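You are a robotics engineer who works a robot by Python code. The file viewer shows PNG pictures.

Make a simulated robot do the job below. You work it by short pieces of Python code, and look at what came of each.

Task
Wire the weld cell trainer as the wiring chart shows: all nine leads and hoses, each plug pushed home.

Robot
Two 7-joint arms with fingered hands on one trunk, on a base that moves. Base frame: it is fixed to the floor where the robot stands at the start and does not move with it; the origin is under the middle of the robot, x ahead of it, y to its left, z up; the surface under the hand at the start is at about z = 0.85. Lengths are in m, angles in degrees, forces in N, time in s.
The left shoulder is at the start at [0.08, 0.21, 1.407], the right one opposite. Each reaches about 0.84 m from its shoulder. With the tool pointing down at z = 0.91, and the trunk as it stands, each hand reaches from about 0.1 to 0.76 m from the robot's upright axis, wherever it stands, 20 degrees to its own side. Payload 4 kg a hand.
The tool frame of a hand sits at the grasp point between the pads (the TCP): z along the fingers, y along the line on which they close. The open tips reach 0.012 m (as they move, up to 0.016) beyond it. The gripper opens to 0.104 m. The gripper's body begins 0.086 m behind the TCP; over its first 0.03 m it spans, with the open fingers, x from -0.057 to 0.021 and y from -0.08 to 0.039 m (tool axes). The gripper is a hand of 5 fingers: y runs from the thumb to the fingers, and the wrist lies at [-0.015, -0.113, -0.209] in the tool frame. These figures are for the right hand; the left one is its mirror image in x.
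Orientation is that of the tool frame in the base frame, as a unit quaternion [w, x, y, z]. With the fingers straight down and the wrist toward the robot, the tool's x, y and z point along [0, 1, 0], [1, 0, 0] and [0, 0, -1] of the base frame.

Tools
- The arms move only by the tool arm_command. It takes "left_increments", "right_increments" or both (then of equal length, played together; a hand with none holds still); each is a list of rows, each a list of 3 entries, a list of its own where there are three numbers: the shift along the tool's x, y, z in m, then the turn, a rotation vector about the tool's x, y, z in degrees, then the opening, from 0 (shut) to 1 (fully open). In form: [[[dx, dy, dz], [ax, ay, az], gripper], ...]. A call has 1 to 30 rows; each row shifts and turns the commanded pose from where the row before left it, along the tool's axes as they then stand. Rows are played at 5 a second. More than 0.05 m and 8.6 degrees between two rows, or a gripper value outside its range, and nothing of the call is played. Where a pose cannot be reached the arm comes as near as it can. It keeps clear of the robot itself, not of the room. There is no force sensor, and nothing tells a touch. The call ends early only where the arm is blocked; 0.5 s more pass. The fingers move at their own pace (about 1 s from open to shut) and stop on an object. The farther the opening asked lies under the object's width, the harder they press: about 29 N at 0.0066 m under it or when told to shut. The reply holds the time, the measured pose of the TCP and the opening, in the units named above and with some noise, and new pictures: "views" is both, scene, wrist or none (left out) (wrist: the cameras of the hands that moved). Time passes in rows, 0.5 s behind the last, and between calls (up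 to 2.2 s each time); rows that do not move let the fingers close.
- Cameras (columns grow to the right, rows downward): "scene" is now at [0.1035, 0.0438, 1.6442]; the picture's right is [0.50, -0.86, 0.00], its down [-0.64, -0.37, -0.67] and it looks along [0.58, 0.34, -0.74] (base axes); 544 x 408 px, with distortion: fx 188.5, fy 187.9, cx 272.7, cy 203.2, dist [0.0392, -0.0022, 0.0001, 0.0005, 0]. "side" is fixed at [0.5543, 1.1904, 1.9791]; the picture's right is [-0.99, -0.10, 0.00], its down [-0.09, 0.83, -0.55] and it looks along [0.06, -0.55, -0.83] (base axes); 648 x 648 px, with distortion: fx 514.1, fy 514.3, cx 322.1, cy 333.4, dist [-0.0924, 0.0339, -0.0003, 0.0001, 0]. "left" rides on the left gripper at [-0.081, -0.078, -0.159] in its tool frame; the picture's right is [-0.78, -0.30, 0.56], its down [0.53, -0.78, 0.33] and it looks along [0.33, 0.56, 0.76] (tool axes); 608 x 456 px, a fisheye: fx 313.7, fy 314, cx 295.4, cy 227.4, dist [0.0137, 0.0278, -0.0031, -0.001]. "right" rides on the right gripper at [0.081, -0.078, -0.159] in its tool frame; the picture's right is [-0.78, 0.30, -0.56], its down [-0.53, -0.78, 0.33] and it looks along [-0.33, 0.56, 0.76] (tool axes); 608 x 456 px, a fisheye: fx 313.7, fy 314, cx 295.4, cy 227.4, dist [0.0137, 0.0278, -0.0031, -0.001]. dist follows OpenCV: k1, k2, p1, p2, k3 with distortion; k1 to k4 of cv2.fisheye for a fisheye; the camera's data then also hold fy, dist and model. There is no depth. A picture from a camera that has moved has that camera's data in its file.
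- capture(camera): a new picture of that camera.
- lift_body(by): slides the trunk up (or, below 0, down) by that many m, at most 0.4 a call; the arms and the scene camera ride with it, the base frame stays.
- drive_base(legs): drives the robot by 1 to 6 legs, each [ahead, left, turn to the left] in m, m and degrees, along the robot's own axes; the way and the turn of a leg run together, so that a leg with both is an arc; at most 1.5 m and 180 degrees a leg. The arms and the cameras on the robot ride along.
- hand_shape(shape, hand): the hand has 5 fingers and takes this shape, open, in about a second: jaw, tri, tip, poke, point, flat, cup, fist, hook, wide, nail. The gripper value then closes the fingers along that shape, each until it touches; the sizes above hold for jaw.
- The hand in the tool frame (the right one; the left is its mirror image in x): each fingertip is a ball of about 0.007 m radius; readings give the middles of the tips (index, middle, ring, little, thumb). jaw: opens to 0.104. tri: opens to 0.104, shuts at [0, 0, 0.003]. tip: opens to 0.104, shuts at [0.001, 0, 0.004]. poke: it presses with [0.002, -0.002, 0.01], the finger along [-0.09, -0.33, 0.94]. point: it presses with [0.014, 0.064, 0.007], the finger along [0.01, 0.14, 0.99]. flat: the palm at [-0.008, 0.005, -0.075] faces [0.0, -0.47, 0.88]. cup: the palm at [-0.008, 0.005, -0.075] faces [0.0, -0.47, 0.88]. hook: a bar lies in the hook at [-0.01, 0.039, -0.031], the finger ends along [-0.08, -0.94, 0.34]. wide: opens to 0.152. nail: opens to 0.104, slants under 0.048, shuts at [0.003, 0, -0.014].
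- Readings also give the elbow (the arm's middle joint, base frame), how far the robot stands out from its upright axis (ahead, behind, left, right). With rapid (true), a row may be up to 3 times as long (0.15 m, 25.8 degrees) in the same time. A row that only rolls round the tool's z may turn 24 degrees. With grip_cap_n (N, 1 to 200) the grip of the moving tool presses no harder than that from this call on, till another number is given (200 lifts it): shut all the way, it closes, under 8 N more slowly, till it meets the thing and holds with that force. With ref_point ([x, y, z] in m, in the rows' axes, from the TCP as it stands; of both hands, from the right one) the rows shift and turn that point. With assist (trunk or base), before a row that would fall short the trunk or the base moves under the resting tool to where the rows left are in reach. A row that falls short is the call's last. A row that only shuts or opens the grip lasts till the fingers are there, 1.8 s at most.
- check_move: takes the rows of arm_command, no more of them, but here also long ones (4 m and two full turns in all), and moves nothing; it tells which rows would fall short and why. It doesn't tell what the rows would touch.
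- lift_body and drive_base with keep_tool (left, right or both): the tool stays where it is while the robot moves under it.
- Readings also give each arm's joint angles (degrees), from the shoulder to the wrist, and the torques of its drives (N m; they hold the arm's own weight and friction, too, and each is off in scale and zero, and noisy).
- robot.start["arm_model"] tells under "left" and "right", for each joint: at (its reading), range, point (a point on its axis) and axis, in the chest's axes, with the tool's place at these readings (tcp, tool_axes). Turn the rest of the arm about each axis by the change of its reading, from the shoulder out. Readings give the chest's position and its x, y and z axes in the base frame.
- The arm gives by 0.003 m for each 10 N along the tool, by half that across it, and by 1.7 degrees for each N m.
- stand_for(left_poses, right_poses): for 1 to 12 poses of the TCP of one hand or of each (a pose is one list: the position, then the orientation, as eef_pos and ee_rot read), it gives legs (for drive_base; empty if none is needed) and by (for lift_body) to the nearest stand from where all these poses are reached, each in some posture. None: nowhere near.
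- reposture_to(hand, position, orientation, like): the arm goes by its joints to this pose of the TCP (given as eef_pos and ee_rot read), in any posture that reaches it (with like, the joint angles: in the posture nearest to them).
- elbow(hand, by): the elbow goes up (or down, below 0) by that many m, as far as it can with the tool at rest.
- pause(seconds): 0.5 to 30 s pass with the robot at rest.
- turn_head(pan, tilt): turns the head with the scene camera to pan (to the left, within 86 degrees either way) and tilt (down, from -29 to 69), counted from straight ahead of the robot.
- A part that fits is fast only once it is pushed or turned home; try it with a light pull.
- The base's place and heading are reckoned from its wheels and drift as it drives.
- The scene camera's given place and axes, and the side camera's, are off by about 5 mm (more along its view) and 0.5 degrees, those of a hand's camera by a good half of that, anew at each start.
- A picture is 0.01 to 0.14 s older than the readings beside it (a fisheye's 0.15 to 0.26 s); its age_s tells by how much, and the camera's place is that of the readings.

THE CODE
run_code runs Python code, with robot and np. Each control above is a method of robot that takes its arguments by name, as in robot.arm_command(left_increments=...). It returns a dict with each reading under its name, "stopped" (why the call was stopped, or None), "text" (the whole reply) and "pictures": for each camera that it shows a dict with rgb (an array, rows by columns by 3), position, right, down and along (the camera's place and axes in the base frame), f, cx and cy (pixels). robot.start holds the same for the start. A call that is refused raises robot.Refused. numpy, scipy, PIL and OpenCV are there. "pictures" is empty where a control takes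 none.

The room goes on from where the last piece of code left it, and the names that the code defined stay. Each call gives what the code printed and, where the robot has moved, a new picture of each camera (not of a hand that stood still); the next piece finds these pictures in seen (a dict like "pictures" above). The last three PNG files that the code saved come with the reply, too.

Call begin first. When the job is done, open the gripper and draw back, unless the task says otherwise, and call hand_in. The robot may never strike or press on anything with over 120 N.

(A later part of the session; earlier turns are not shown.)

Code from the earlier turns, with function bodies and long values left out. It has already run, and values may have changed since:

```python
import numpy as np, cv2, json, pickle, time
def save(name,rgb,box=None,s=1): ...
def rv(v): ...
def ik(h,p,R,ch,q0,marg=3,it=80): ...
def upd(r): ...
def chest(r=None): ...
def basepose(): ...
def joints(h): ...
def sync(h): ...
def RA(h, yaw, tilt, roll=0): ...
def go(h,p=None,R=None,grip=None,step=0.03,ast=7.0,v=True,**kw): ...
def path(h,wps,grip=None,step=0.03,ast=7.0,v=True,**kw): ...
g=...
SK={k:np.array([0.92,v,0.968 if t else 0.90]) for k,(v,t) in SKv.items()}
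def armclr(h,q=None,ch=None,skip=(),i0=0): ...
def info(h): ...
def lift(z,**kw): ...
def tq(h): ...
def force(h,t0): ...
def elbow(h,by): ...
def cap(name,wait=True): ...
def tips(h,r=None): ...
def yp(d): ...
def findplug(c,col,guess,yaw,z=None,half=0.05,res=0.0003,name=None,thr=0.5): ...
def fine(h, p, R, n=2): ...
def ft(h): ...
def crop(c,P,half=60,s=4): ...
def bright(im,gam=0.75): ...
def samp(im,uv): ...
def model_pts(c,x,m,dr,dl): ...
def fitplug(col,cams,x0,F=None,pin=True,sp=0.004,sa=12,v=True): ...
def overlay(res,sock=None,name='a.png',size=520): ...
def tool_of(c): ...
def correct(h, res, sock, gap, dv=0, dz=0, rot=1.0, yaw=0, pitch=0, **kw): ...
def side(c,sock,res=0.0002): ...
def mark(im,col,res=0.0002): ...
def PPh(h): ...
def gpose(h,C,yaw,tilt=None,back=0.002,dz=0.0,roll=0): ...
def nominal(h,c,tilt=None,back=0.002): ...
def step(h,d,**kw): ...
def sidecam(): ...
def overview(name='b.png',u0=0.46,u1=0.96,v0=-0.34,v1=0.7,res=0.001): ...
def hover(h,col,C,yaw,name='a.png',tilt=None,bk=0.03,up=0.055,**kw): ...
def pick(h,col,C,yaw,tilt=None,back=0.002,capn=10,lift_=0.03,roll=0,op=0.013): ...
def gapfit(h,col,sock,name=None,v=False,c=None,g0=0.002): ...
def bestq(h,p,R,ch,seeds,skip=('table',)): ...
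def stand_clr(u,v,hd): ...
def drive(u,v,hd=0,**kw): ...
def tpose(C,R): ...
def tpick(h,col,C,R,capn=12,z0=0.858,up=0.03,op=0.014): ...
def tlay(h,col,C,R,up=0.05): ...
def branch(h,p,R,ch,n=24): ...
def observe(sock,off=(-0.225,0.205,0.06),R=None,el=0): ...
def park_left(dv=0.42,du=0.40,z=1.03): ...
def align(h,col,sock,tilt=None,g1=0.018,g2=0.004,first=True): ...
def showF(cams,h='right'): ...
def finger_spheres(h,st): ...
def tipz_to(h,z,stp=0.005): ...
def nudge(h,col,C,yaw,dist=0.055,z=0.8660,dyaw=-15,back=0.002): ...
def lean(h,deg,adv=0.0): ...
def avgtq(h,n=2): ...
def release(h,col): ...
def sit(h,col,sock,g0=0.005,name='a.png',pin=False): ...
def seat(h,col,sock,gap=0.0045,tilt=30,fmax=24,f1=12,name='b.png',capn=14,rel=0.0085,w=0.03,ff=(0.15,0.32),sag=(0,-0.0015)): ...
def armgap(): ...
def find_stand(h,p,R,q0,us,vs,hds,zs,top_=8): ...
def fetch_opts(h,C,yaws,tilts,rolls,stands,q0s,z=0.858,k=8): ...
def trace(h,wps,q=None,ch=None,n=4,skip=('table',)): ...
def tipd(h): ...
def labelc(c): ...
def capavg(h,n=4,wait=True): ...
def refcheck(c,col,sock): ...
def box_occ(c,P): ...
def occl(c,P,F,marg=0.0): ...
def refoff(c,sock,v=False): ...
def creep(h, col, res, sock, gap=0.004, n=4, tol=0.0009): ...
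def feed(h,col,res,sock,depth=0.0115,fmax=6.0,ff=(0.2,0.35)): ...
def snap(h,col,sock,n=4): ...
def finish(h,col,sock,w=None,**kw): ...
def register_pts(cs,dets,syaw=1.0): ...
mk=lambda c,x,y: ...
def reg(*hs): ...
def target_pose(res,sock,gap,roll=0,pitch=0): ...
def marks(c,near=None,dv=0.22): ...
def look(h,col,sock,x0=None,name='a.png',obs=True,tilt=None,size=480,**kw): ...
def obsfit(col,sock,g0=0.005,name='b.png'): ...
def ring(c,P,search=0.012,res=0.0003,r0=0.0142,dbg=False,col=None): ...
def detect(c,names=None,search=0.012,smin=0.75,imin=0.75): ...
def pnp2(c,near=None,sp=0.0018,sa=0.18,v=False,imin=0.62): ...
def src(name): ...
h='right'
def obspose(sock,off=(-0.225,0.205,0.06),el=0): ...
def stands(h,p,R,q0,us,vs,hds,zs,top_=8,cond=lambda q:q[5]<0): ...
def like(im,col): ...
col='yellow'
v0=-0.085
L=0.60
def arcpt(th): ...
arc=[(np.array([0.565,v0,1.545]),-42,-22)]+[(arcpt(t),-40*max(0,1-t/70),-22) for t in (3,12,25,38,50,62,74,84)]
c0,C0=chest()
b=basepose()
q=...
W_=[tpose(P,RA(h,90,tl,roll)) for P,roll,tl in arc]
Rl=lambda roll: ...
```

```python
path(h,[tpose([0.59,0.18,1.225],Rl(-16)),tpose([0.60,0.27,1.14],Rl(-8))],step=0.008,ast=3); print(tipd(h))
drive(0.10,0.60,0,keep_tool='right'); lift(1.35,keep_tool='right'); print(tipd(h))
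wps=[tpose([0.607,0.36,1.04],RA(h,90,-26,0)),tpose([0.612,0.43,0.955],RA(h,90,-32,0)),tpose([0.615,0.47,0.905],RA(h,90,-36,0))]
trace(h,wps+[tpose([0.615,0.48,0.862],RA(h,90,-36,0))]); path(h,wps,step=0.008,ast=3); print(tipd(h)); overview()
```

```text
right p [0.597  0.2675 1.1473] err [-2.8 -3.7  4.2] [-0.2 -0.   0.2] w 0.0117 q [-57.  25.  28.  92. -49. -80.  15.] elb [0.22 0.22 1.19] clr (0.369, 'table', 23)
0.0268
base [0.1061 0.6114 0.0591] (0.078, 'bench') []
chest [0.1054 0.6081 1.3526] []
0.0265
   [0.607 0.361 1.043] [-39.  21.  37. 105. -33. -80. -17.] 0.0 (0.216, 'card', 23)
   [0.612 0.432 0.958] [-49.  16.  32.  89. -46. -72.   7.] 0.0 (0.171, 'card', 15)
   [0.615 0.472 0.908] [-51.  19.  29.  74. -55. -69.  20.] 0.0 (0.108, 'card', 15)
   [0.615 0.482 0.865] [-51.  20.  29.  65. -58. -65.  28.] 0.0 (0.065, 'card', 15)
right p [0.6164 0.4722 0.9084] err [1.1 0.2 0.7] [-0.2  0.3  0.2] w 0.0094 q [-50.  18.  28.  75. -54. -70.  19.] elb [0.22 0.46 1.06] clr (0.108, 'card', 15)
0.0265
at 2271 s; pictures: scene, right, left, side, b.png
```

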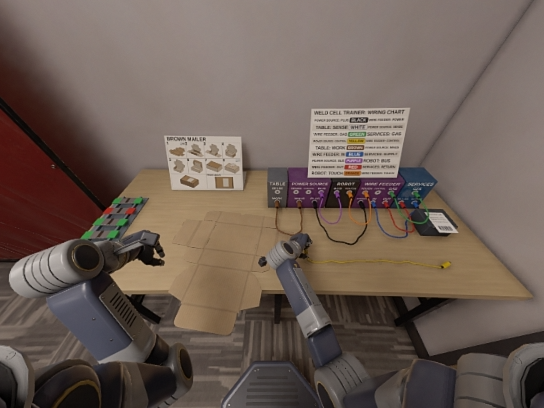

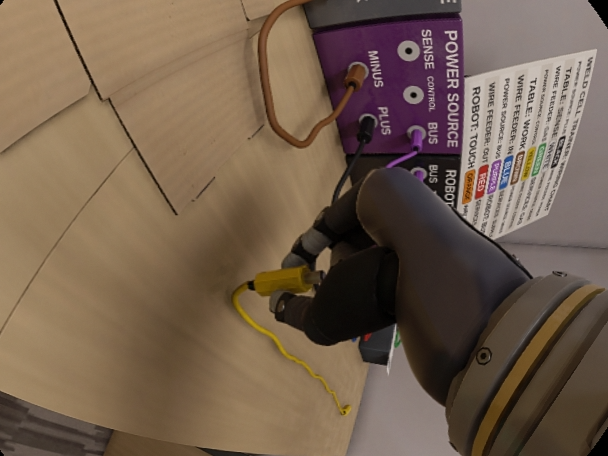

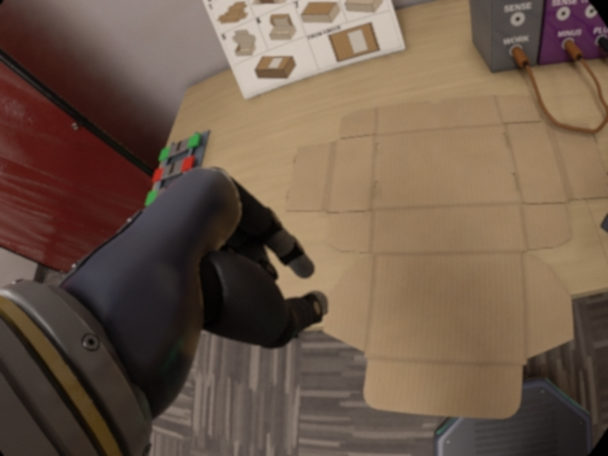

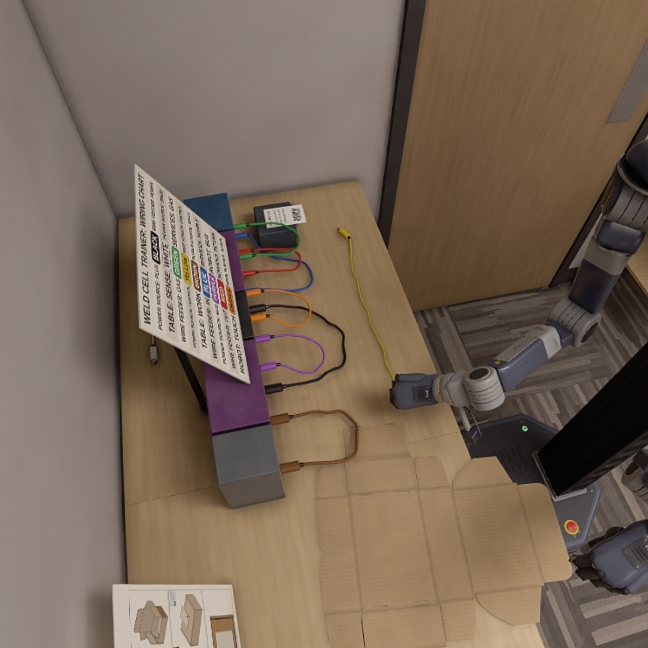

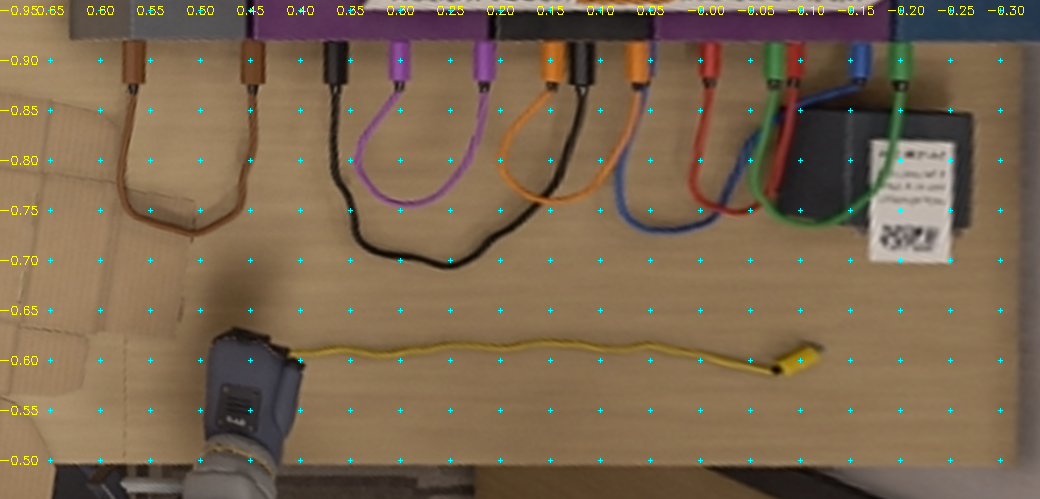

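```python
Rk=RA(h,90,-40,0)
wps=[tpose([0.615,0.478,0.889],Rk),tpose([0.615,0.490,0.879],Rk),tpose([0.615,0.499,0.869],Rk),tpose([0.615,0.503,0.8635],Rk)]
t0=tq(h)
for w in wps:
    go(h,*w,step=0.003,ast=2,v=False,check=False); print(force(h,t0).round(1),tipd(h),tips(h)[[0,4],2],armclr(h,i0=12))
c=cap(h); save('a.png',bright(cv2.resize(np.asarray(c['rgb'])[190:380,190:400],None,fx=3,fy=3,interpolation=cv2.INTER_CUBIC)))
```

```text
[-1.   0.5  0.5] 0.0253 [0.8887 0.8892] (0.08, 'card', 15)
[-0.7  1.1  2.1] 0.0202 [0.8782 0.8792] (0.07, 'card', 15)
[-1.6  1.   2.7] 0.0201 [0.868  0.8693] (0.061, 'card', 15)
[-1.3  1.2  2.5] 0.0201 [0.8634 0.8647] (0.055, 'card', 15)
at 2277 s; pictures: scene, right, side, a.png
```

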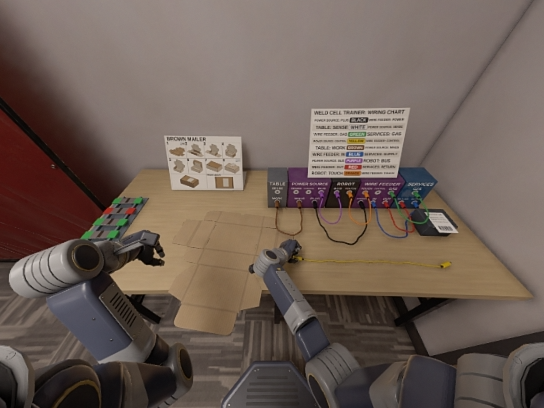

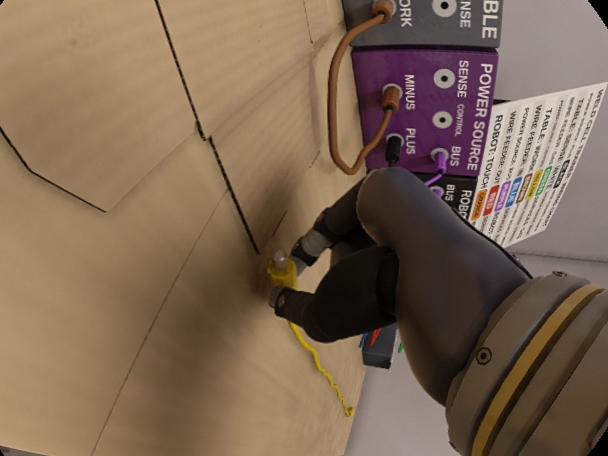

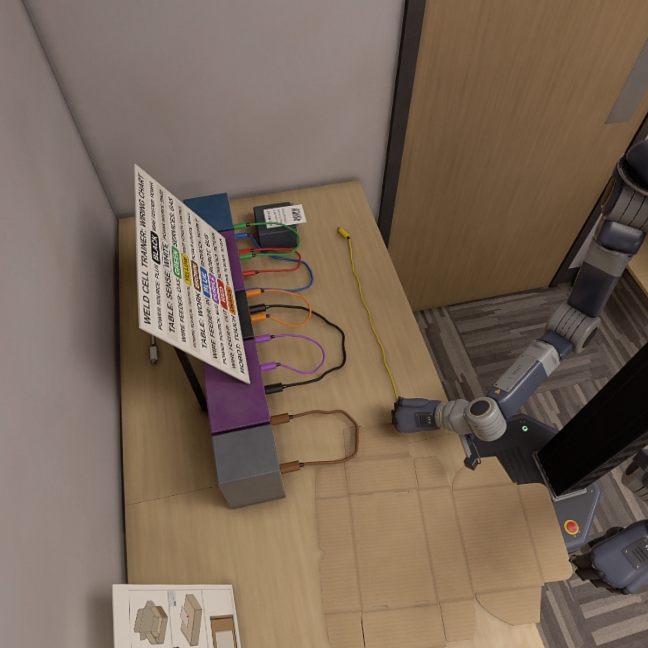

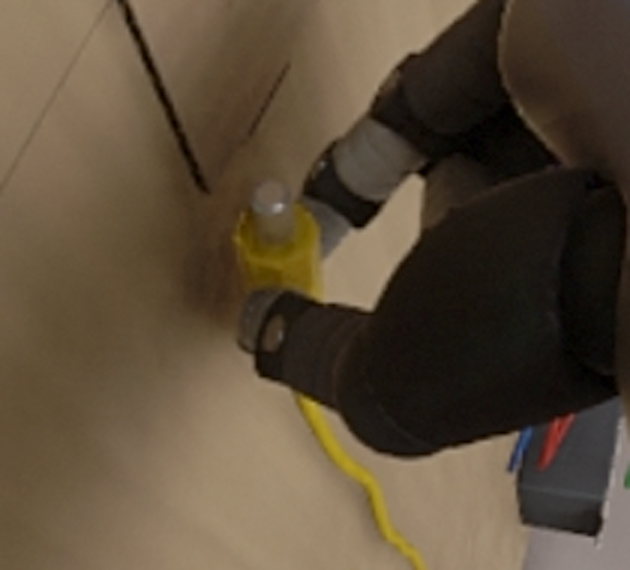

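```python
go(h,*tpose([0.615,0.488,0.861],Rk),step=0.003,v=False,check=False)
go(h,grip=0.29,v=False); step(h,[0,0.005,0.06],step=0.01)
go(h,*gpose(h,[0.72,0.42,1.03],55,15,0)); upd(robot.hand_shape(shape='nail',hand='right')); sync(h); go(h,grip=0.29,v=False); reg()
c=overview(); fR=findplug(c,col,[0.60,-0.095],-62,name='a.png'); fL=findplug(c,col,[0.61,0.485],90)
C,yaw=fR; p,R=gpose(h,C,yaw,28,0.005)
o=stands(h,p,R,[-6,40,84,75,-84,-93,145],[0.18,0.25],[0.25,0.30,0.35],[5,15,25],[1.28,1.33],top_=14)
```

```text
right p [0.7222 0.418  1.0155] err [ 1.  -2.  -0.4] [-0.1 -0.   0.2] w 0.031 q [-33.  38.  45.  82. -28. -69.  26.] elb [0.32 0.51 1.1 ] clr (0.213, 'card', 23)
register n [12] shift mm [0.8 0.5 1.6] yaw 0.25 rms 0.09
register n [12] shift mm [-0.1  0.   0.1] yaw 0.01 rms 0.08
base [0.1051 0.6082 0.3238]
yellow at [ 0.6013 -0.105   0.858 ] yaw -53.5 len 38.0 wid 19.6
yellow at [0.617  0.4847 0.858 ] yaw 83.9 len 38.2 wid 18.4
(53, 0.18, 0.35, 25, 1.33, [-10.0, 28.0, 92.0, 78.0, -73.0, -62.0, 119.0], (0.092, 'prn', 15), (0.155, 'bench'))
(49, 0.18, 0.35, 25, 1.28, [-11.0, 31.0, 91.0, 87.0, -72.0, -66.0, 110.0], (0.092, 'prn', 15), (0.155, 'bench'))
(48, 0.18, 0.35, 15, 1.33, [-20.0, 30.0, 88.0, 74.0, -77.0, -65.0, 124.0], (0.093, 'prn', 15), (0.151, 'leg'))
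(48, 0.25, 0.35, 5, 1.33, [-47.0, 26.0, 99.0, 82.0, -72.0, -67.0, 124.0], (0.092, 'prn', 15), (0.079, 'leg'))
(47, 0.18, 0.3, 25, 1.33, [-26.0, 26.0, 98.0, 82.0, -73.0, -68.0, 125.0], (0.092, 'prn', 15), (0.155, 'bench'))
(46, 0.18, 0.35, 15, 1.28, [-22.0, 33.0, 88.0, 83.0, -77.0, -69.0, 116.0], (0.092, 'prn', 15), (0.151, 'leg'))
(44, 0.18, 0.3, 25, 1.28, [-26.0, 30.0, 97.0, 91.0, -73.0, -71.0, 117.0], (0.092, 'prn', 15), (0.155, 'bench'))
(44, 0.18, 0.35, 5, 1.28, [-29.0, 37.0, 83.0, 77.0, -81.0, -71.0, 121.0], (0.092, 'prn', 15), (0.137, 'leg'))
(44, 0.25, 0.35, 5, 1.28, [-47.0, 29.0, 98.0, 91.0, -72.0, -71.0, 116.0], (0.092, 'prn', 15), (0.079, 'leg'))
(43, 0.18, 0.3, 15, 1.33, [-33.0, 30.0, 92.0, 77.0, -77.0, -70.0, 129.0], (0.093, 'prn', 15), (0.158, 'bench'))
(43, 0.18, 0.35, 5, 1.33, [-27.0, 34.0, 83.0, 68.0, -82.0, -67.0, 129.0], (0.092, 'prn', 15), (0.137, 'leg'))
(42, 0.25, 0.3, 5, 1.33, [-60.0, 28.0, 105.0, 85.0, -74.0, -71.0, 130.0], (0.092, 'prn', 15), (0.119, 'leg'))
(41, 0.18, 0.25, 25, 1.33, [-39.0, 27.0, 103.0, 84.0, -74.0, -73.0, 131.0], (0.092, 'prn', 15), (0.155, 'bench'))
(41, 0.18, 0.3, 15, 1.28, [-34.0, 33.0, 92.0, 86.0, -77.0, -74.0, 122.0], (0.092, 'prn', 15), (0.158, 'bench'))
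at 2291 s; pictures: scene, right, side, b.png, a.png
```

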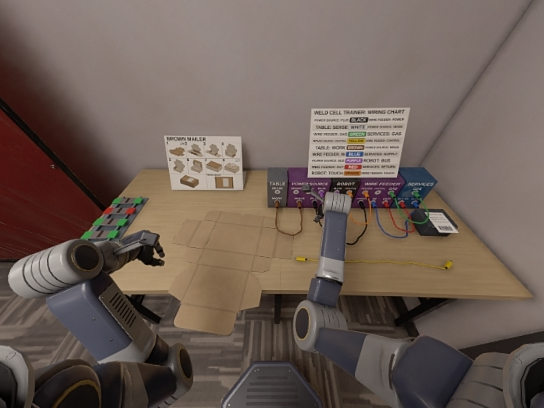

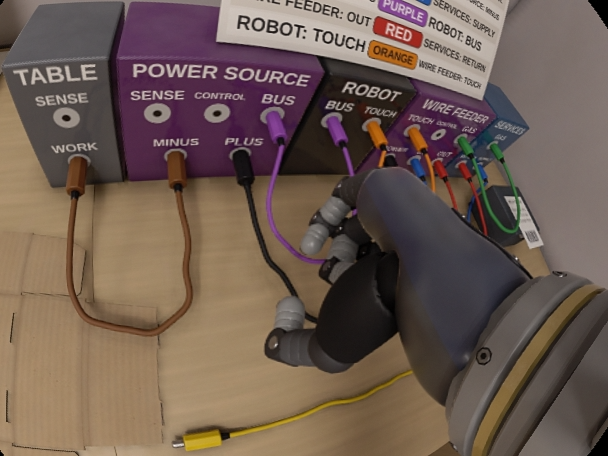

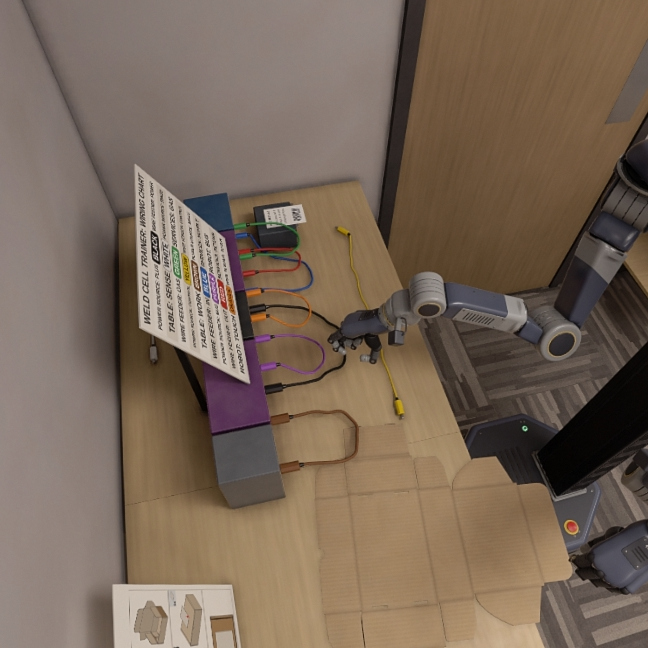

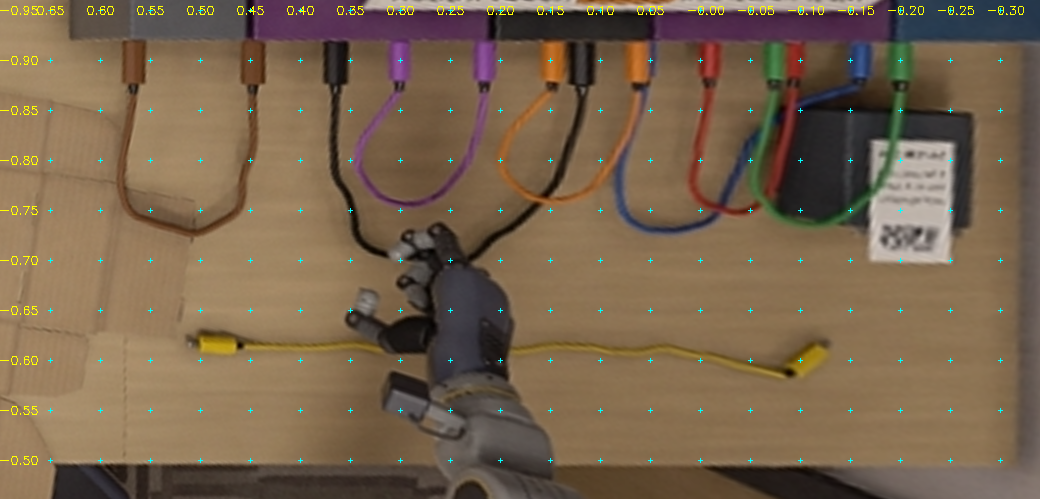

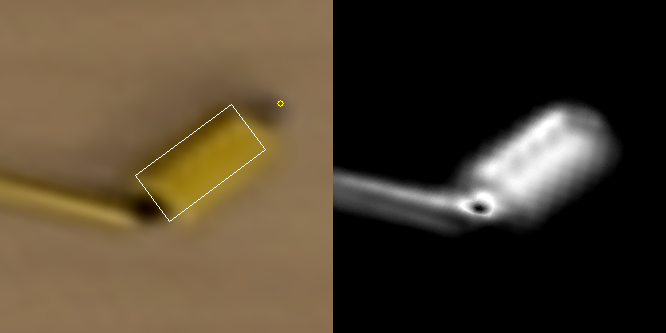

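```python
go(h,*gpose(h,[0.68,0.40,1.06],20,22,0))
drive(0.20,0.33,14); lift(1.32); park_left(dv=0.40,du=0.38,z=1.06)
go(h,*gpose(h,[0.76,0.16,1.04],35,22,0)); reg()
wps=[gpose(h,[0.68,0.06,1.02],-5,26,0),gpose(h,[0.61,-0.04,0.98],-40,28,0)]
trace(h,wps+[gpose(h,C,yaw,28,0.03,0.055),gpose(h,C,yaw,28,0.005)]); path(h,wps)
fp=hover(h,col,C,-52,tilt=28)
```

```text
right p [0.6832 0.4016 1.0482] err [0.6 1.7 2.1] [ 0.  -0.1 -0.5] w 0.0311 q [-46.  37.  49.  90. -53. -77.  67.] elb [0.29 0.53 1.1 ] clr (0.208, 'card', 23)
base [ 0.2013  0.322  15.1238] (0.106, 'bench') []
chest [0.2019 0.3227 1.3219] []
way: clearance (0.125, 'card', 23) to other arm 0.177 lowest 1.06
left p [0.4625 0.8088 1.0602] err [-1.4  1.5  0.2] [-0.3 -0.1 -0.2] w 0.0087 q [  28.   20.   24.  119.   20. -108.  -19.] elb [0.29 0.6  1.03] clr (0.123, 'card', 23)
right p [0.7634 0.1602 1.0269] err [ 0.9 -0.3  0.8] [ 0.   0.1 -0.1] w 0.0311 q [-43.  24.  56. 110. -37. -81.  51.] elb [0.38 0.24 1.04] clr (0.157, 'table', 23)
register n [11] shift mm [-0.6 -4.9 -0.7] yaw -0.46 rms 0.07
register n [10] shift mm [ 0.  -0.1 -0.1] yaw -0.0 rms 0.06
base [ 0.2014  0.3229 14.6625]
   [0.683 0.059 1.006] [-54.  13.  66. 114. -51. -93.  90.] 0.0 (0.148, 'prn', 29)
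   [ 0.612 -0.043  0.966] [-50.  10.  76. 108. -56. -99. 113.] 0.0002 (0.098, 'prn', 29)
   [ 0.585 -0.085  0.899] [-46.   9.  81.  95. -54. -94. 127.] 0.0001 (0.099, 'prn', 3)
   [ 0.6   -0.105  0.844] [-33.  14.  78.  82. -59. -81. 130.] 0.0001 (0.081, 'prn', 3)
right p [ 0.6118 -0.0429  0.9684] err [-0.5  0.4  2. ] [-0.1 -0.2 -0.3] w 0.0311 q [-50.  10.  77. 108. -56. -99. 112.] elb [0.34 0.19 1.02] clr (0.165, 'table', 24)
right p [ 0.5841 -0.0856  0.8997] err [-0.3 -0.7  0.3] [ 0.2  0.  -0.1] w 0.0311 q [-48.   8.  83.  96. -53. -94. 126.] elb [0.33 0.18 1.02] clr (0.113, 'table', 12)
yellow at [ 0.6    -0.1082  0.858 ] yaw -51.8 len 38.0 wid 19.5
at 2304 s; pictures: scene, right, left, side, a.png
```

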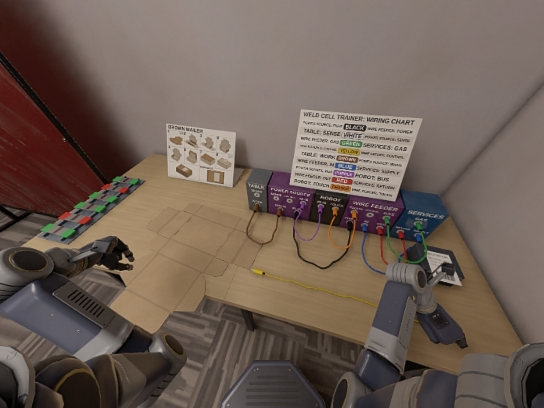

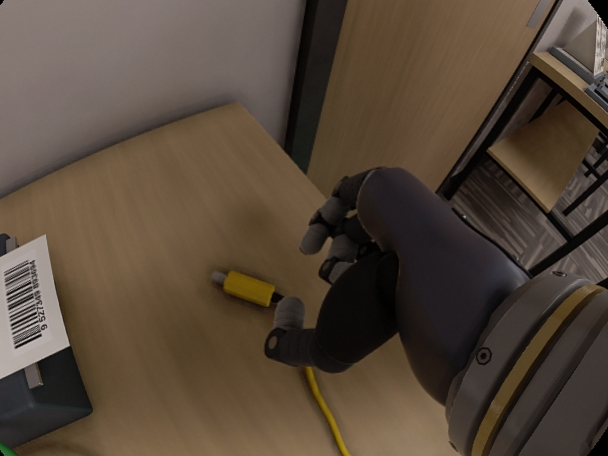

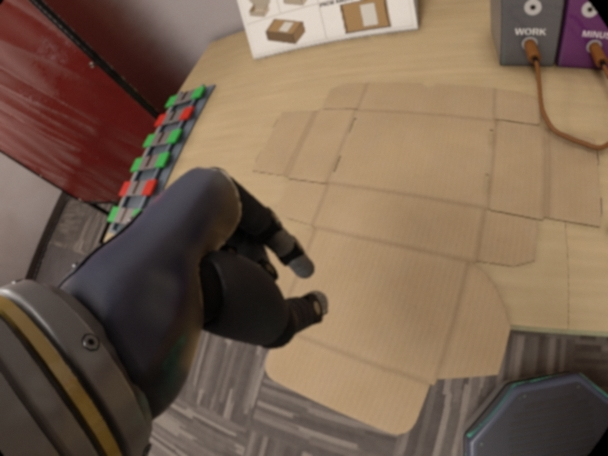

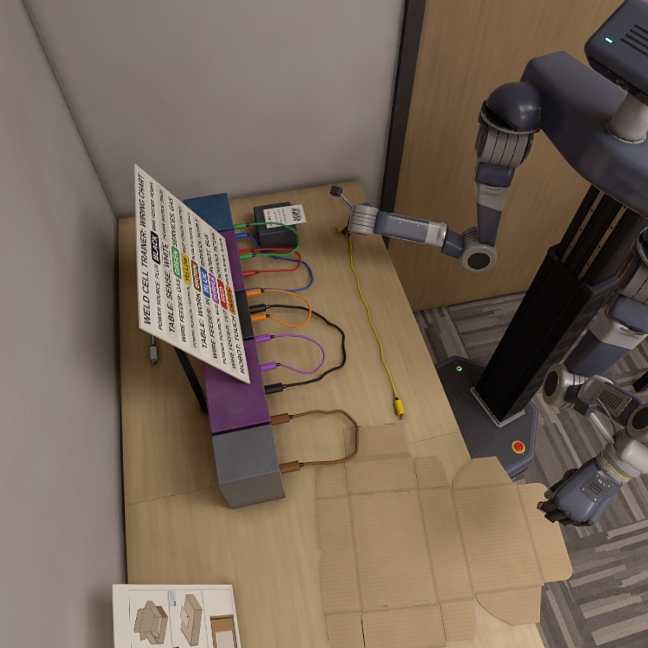

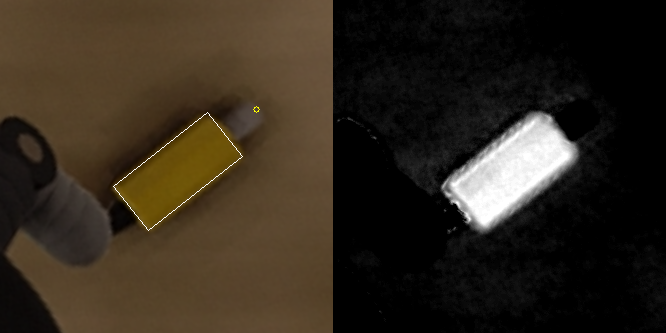

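```python
sock='W.control'
pick(h,col,fp[0],fp[1],tilt=30,back=0.006); print(tipd(h))
if tipd(h)>0.02:
    go(h,grip=0.0,grip_cap_n=12,v=False)
    wps=[gpose(h,[0.615,-0.085,0.93],-48,30,0),gpose(h,[0.68,-0.01,0.995],-25,30,0),gpose(h,[0.77,0.07,1.005],-3,30,0)]
    trace(h,wps); path(h,wps,step=0.012,ast=4); print(tipd(h)); overview()
```

```text
dz 0.001 tips z [0.8582 0.8596] F [ 1.1  0.6 -3.8]
held (0.0124, [0.0033, 0.01, -0.0139], [0.0028, -0.0155, -0.0163])
right p [ 0.5972 -0.1075  0.8725] err [-0.9 -0.  -2.1] [-0.3  0.2 -0.2] w 0.0098 q [-38.  11.  79.  88. -57. -84. 128.] elb [0.35 0.19 1.02] clr (0.082, 'table', 12)
lifted (0.0098, [0.0036, 0.0119, -0.0134], [0.0036, -0.0135, -0.0152])
0.0255
   [ 0.617 -0.089  0.917] [-37.  15.  76.  95. -59. -88. 120.] 0.0 (0.072, 'prn', 3)
   [ 0.683 -0.013  0.982] [-42.  18.  67. 104. -59. -88. 102.] 0.0 (0.077, 'prn', 29)
   [0.774 0.069 0.992] [-38.  27.  58.  97. -58. -78.  90.] 0.0 (0.126, 'boxes', 29)
right p [0.7759 0.0692 0.9904] err [ 1.7  0.4 -1.1] [-0.4 -0.  -0.2] w 0.0103 q [-38.  26.  58.  97. -58. -78.  90.] elb [0.39 0.25 1.04] clr (0.155, 'table', 23)
0.0259
at 2320 s; pictures: scene, right, side, b.png
```

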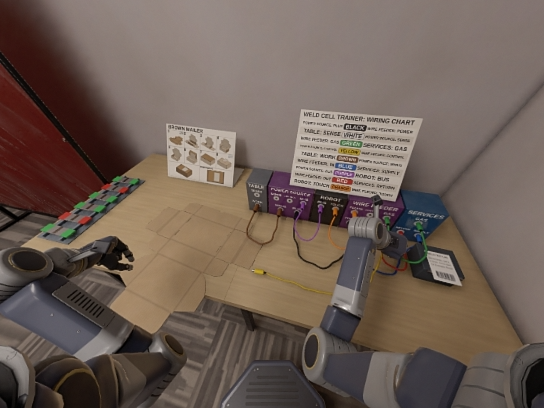

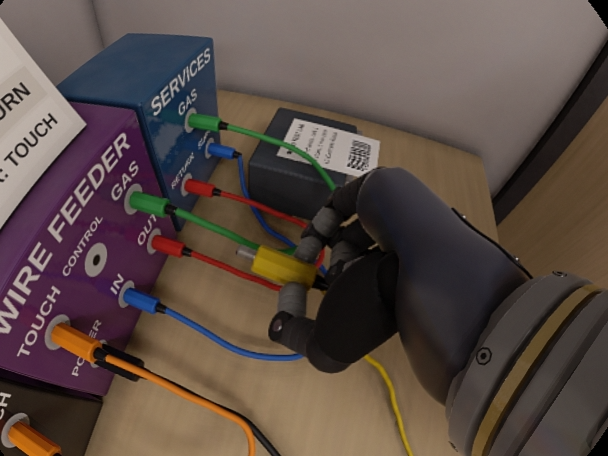

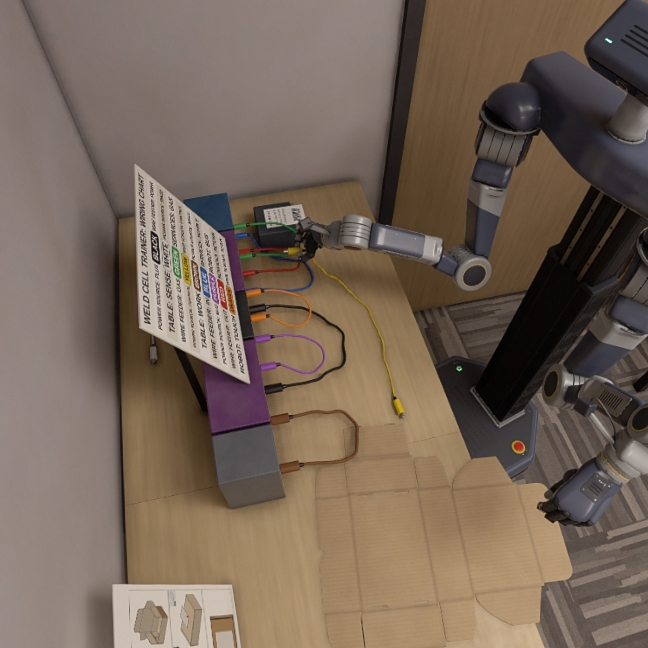

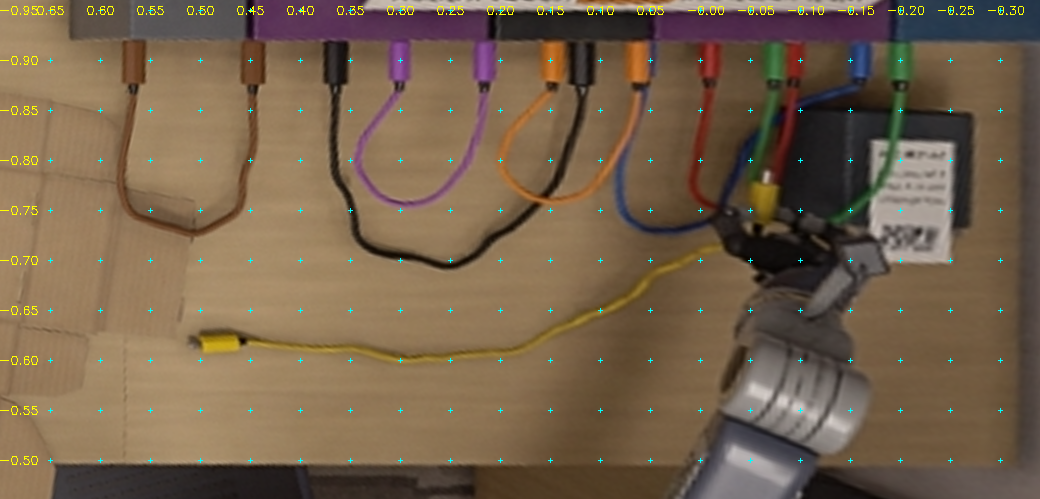

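```python
elbow(h,-0.03)
drive(0.24,0.32,12,keep_tool='right'); reg()
go(h,*gpose(h,SK[sock]+[-0.078,0.0,0.004],0,30,0),step=0.008,ast=4)
observe(sock,off=(-0.225,0.23,0.06),el=17); print(armgap())
g.inhand=None; c=pnp2(cap(h),sock); res=look(h,col,sock,x0=nominal(h,c,24,0.006),size=560)
```

```text
right p [0.7747 0.0696 0.9897] err [ 0.4  0.8 -1.8] [-0.3 -0.  -0.2] w 0.0103 q [-24.  20.  37.  97. -51. -84.  96.] elb [0.39 0.2  1.03] clr (0.142, 'table', 23)
base [ 0.2392  0.3186 11.9625] (0.1, 'leg') []
register n [9] shift mm [ 0.   0.9 -0.1] yaw 0.17 rms 0.05
register n [9] shift mm [ 0.  0. -0.] yaw 0.0 rms 0.05
base [ 0.239   0.3175 12.2323]
right p [0.846  0.0868 0.9584] err [-0.3 -0.2 -0.2] [-0.1  0.  -0.1] w 0.0103 q [-24.  24.  34.  85. -52. -78. 100.] elb [0.44 0.2  1.04] clr (0.11, 'boxes', 15)
way: clearance (0.123, 'card', 23) to other arm 0.017 lowest 1.093
left p [0.6958 0.2895 1.0924] err [ 0.8 -0.9 -0.3] [0.  0.3 0.2] w 0.0087 q [ -38.   40.   31.   79.   36. -115.  112.] elb [0.43 0.45 1.08] clr (0.156, 'boxes', 15)
(0.02, (np.int64(33), np.int64(14)))
fit C [0.8506 0.0882 0.9734] yaw -0.6 pitch 11.8 sd [0.2 0.2 0.3] [1.  1.5] n [(31, 2), (25, 0)] dr,dl [-0.8 -0.4 -0.6 -0.6] rms 0.53
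  tip-socket mm [-40.1  -0.1  11.6] yp [-0.6 11.8] in hand [ 8.4 -1.1  2.4] [0.95  0.008 0.311] tips 0.026 rings/marks [(7, 0), (1, 3)] off [ 1.2  1.  -0.2]
at 2332 s; pictures: scene, right, left, side, a.png
```

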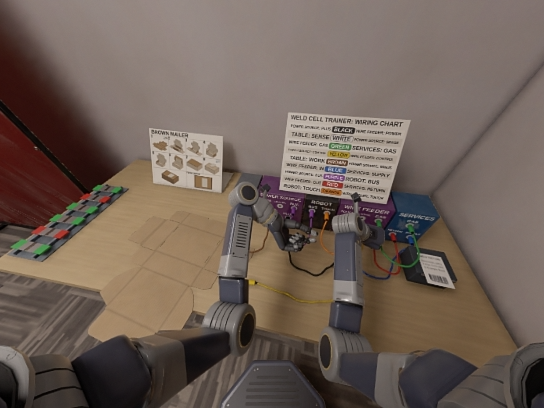

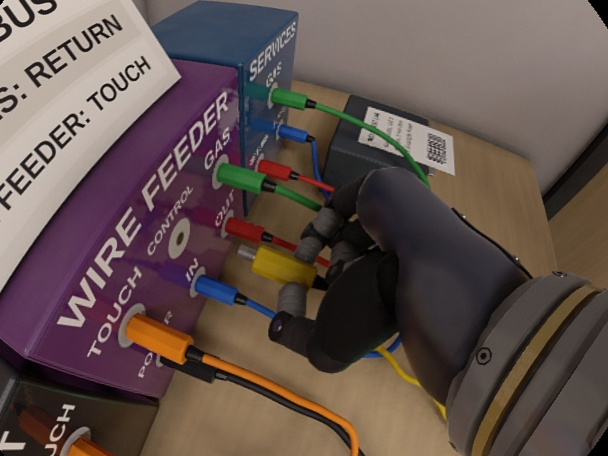

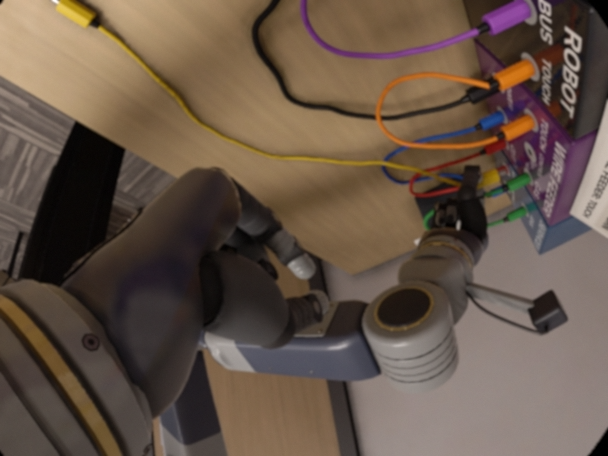

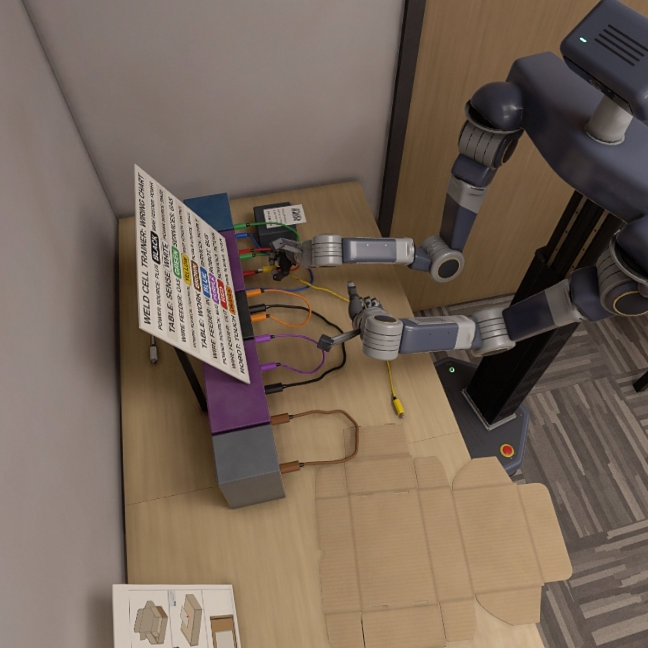

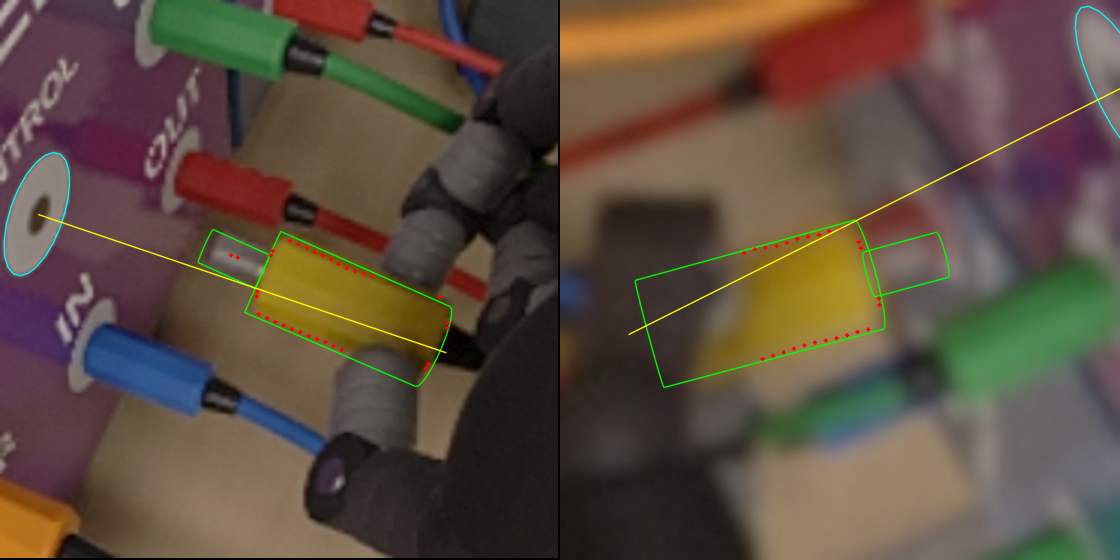

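```python
print(h,col,sock,tipd(h)); info(h)
res=look(h,col,sock,name=None)
correct(h,res,sock,0.024,rot=0.8); res=look(h,col,sock,name='b.png'); print(armclr(h,skip=('table',)),armgap())
res=creep(h,col,res,sock,gap=0.005,n=5); print(armclr(h,skip=('table',)),armgap(),ft(h))
```

```text
right yellow W.control 0.026
right p [0.8451 0.0851 0.9581] err [-1.2 -1.9 -0.5] [-0.1 -0.1 -0.1] w 0.0102 q [-24.  24.  34.  85. -52. -78. 100.] elb [0.44 0.2  1.04] clr (0.11, 'boxes', 15)
fit C [0.8506 0.0882 0.9736] yaw -0.5 pitch 10.8 sd [0.2 0.2 0.3] [1.  1.5] n [(32, 1), (25, 0)] dr,dl [-0.9 -0.3 -0.6 -0.6] rms 0.55
  tip-socket mm [-39.9  -0.1  11.2] yp [-0.5 10.8] in hand [ 8.6 -1.1  2.2] [0.944 0.007 0.329] tips 0.026 rings/marks [(7, 0), (1, 3)] off [ 1.2  1.  -0.3]
correct: turn 8.6 shift [13.1 -0.2 -5.9]
right p [0.8595 0.0856 0.9518] err [ 0.1 -1.3 -0.9] [-0.2 -0.1 -0.1] w 0.0102 q [-20.  32.  34.  77. -54. -82.  93.] elb [0.47 0.22 1.06] clr (0.08, 'chart', 15)
fit C [0.8659 0.088  0.9665] yaw 2.6 pitch 6.2 sd [0.2 0.2 0.3] [1.1 1.8] n [(30, 0), (24, 0)] dr,dl [-0.7 -0.8 -0.3 -1. ] rms 0.34
  tip-socket mm [-24.3   1.4   1.7] yp [2.6 6.2] in hand [ 8.3 -0.5  2.8] [ 0.963 -0.04   0.265] tips 0.026 rings/marks [(4, 0), (1, 3)] off [-0.   0.4  0.2]
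(0.057, 'boxes', 0) (0.03, (np.int64(33), np.int64(27)))
  tip-socket mm [-18.2  -1.3  -1.6] yp [-1.  -2.2] in hand [ 8.9 -0.8  2. ] [0.915 0.022 0.403] tips 0.026 rings/marks [(4, 0), (2, 2)] off [ 0.1 -0.  -0.5]
  tip-socket mm [-11.9  -1.   -1.8] yp [-1.  -2.2] in hand [ 8.8 -0.5  2.2] [0.915 0.022 0.402] tips 0.026 rings/marks [(3, 6), (1, 1)] off [-0.5 -0.  -0.6]
  tip-socket mm [-7.4 -0.9 -1.9] yp [-2.1 -1.5] in hand [ 8.1 -0.3  3.6] [0.918 0.042 0.394] tips 0.026 rings/marks [(0, 6), (1, 0)] off [-0.7  0.8 -0.6]
  tip-socket mm [-4.3  2.3 -0.3] yp [ 1.7 -3.2] in hand [ 7.8 -0.5  3. ] [ 0.907 -0.023  0.421] tips 0.0267 rings/marks [(0, 6), (1, 0)] off [-0.6  0.  -0.2]
  tip-socket mm [-3.7  0.7 -0.3] yp [ 1.3 -3.4] in hand [ 7.9 -0.6  2.9] [ 0.906 -0.017  0.423] tips 0.0267 rings/marks [(0, 7), (1, 0)] off [-0.6 -0.2 -0.7]
(0.034, 'boxes', 0) (0.024, (np.int64(33), np.int64(27))) (0.01, [0.0045, 0.0125, -0.0131], [0.0031, -0.014, -0.0159])
at 2341 s; pictures: scene, right, side, b.png, a.png
```

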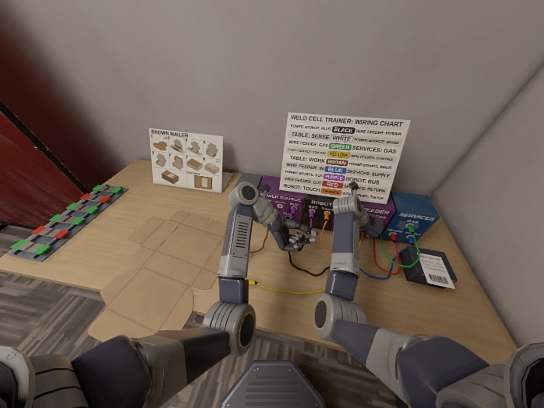

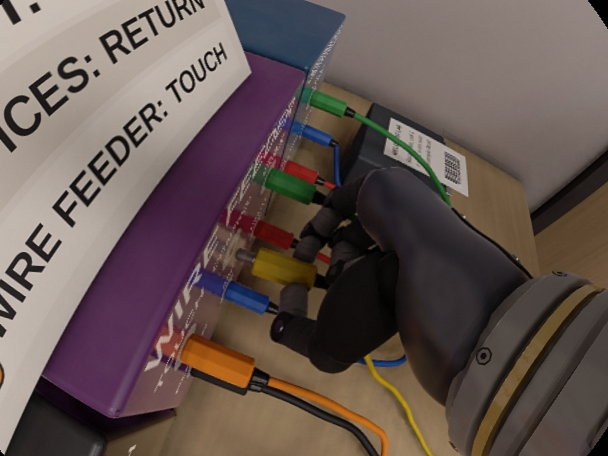

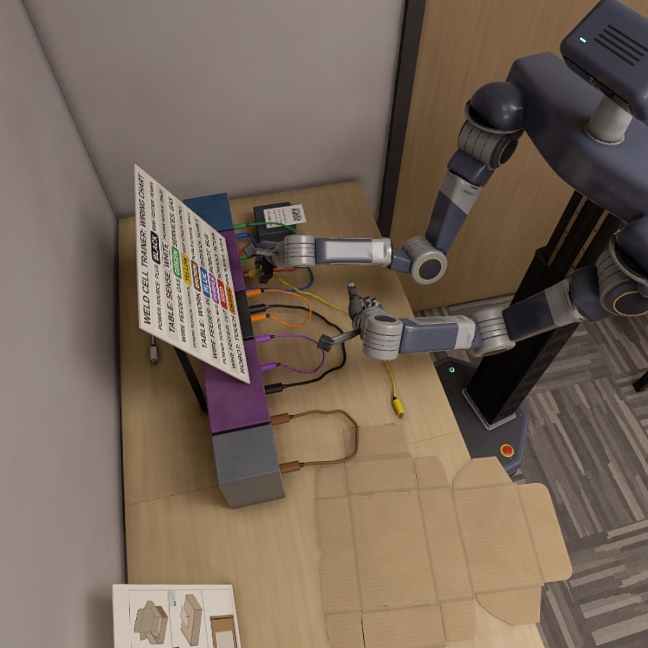

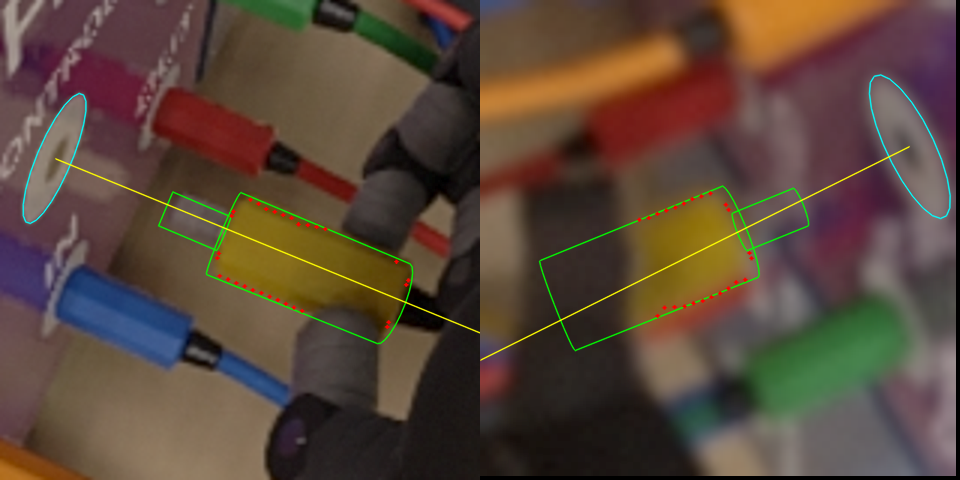

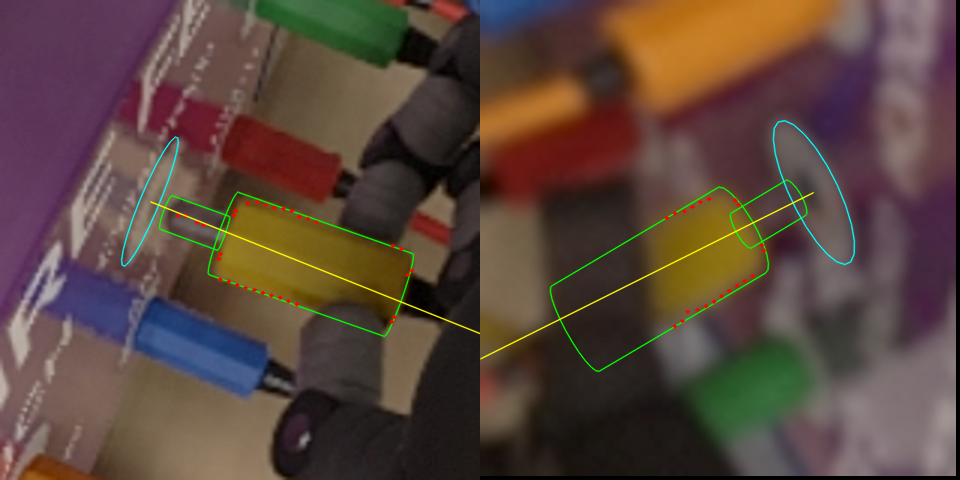

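```python
d=feed(h,col,res,sock,depth=0.0095); gl,r=obsfit(col,sock)
if 0.002<gl<0.007 and d>0.005: gl=snap(h,col,sock,3)
print(gl,armclr(h,skip=('table',)),armgap())
```

```text
feed [(-1.4, 0.3, -0.4, -0.1), (0.4, -0.8, -0.9, 0.1), (0.6, -0.4, -1.3, 0.8), (2.8, -0.9, -1.3, 1.6), (4.1, -1.0, 0.1, 2.8), (4.9, -0.5, -0.4, 3.0), (5.3, -0.2, 0.1, 4.5), (6.9, 0.5, -0.4, 5.1), (7.2, 0.6, -0.3, 6.8)] 0.0241
  obs front [-7.9  0.5  2.4] pitch -10.5
0.007864430362963581 (0.024, 'boxes', 0) (0.026, (np.int64(33), np.int64(27)))
at 2348 s; pictures: scene, right, side, b.png
```

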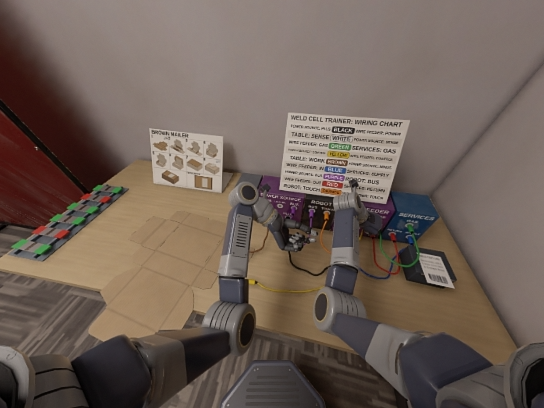

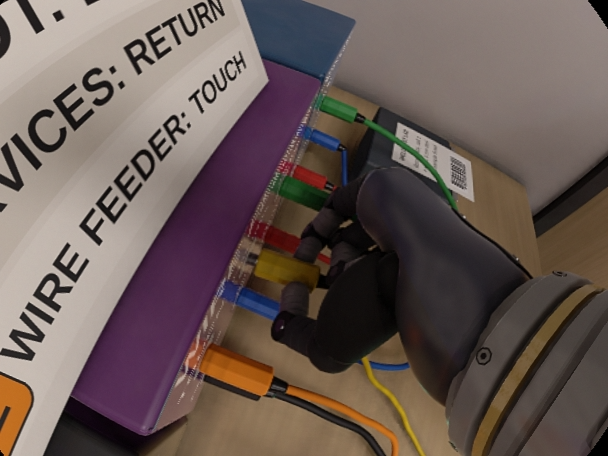

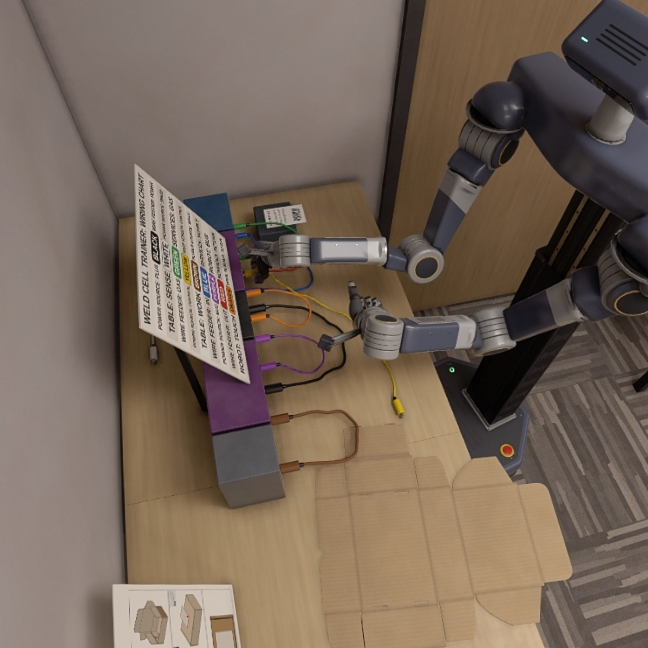

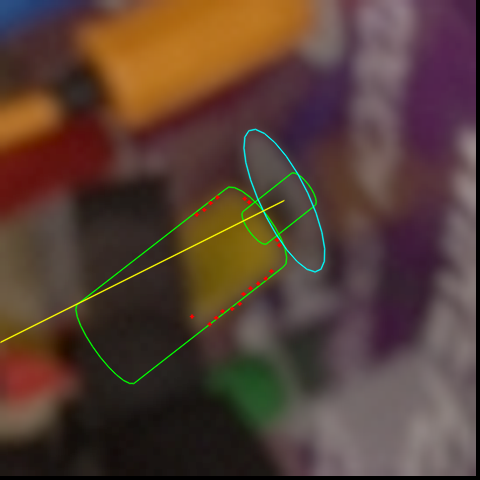

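```python
t0=tq(h); step(h,[-0.0035,0,-0.0015],check=False,tol=0.025); step(h,[-0.0005,0,-0.0025],check=False,tol=0.025); print(force(h,t0).round(1),ft(h))
gl,r=obsfit(col,sock,g0=0.008)
c=pnp2(cap(h),sock); save('a.png',bright(crop(c,SK[sock]-[0.026,0,0],60,4)[0]))
```

```text
[-3.3 -1.1 -3.2] (0.0098, [0.0045, 0.0105, -0.0139], [0.0034, -0.015, -0.016])
  obs front [-6.6  0.5 -0. ] pitch -7.2
at 2350 s; pictures: scene, side, b.png, a.png
```

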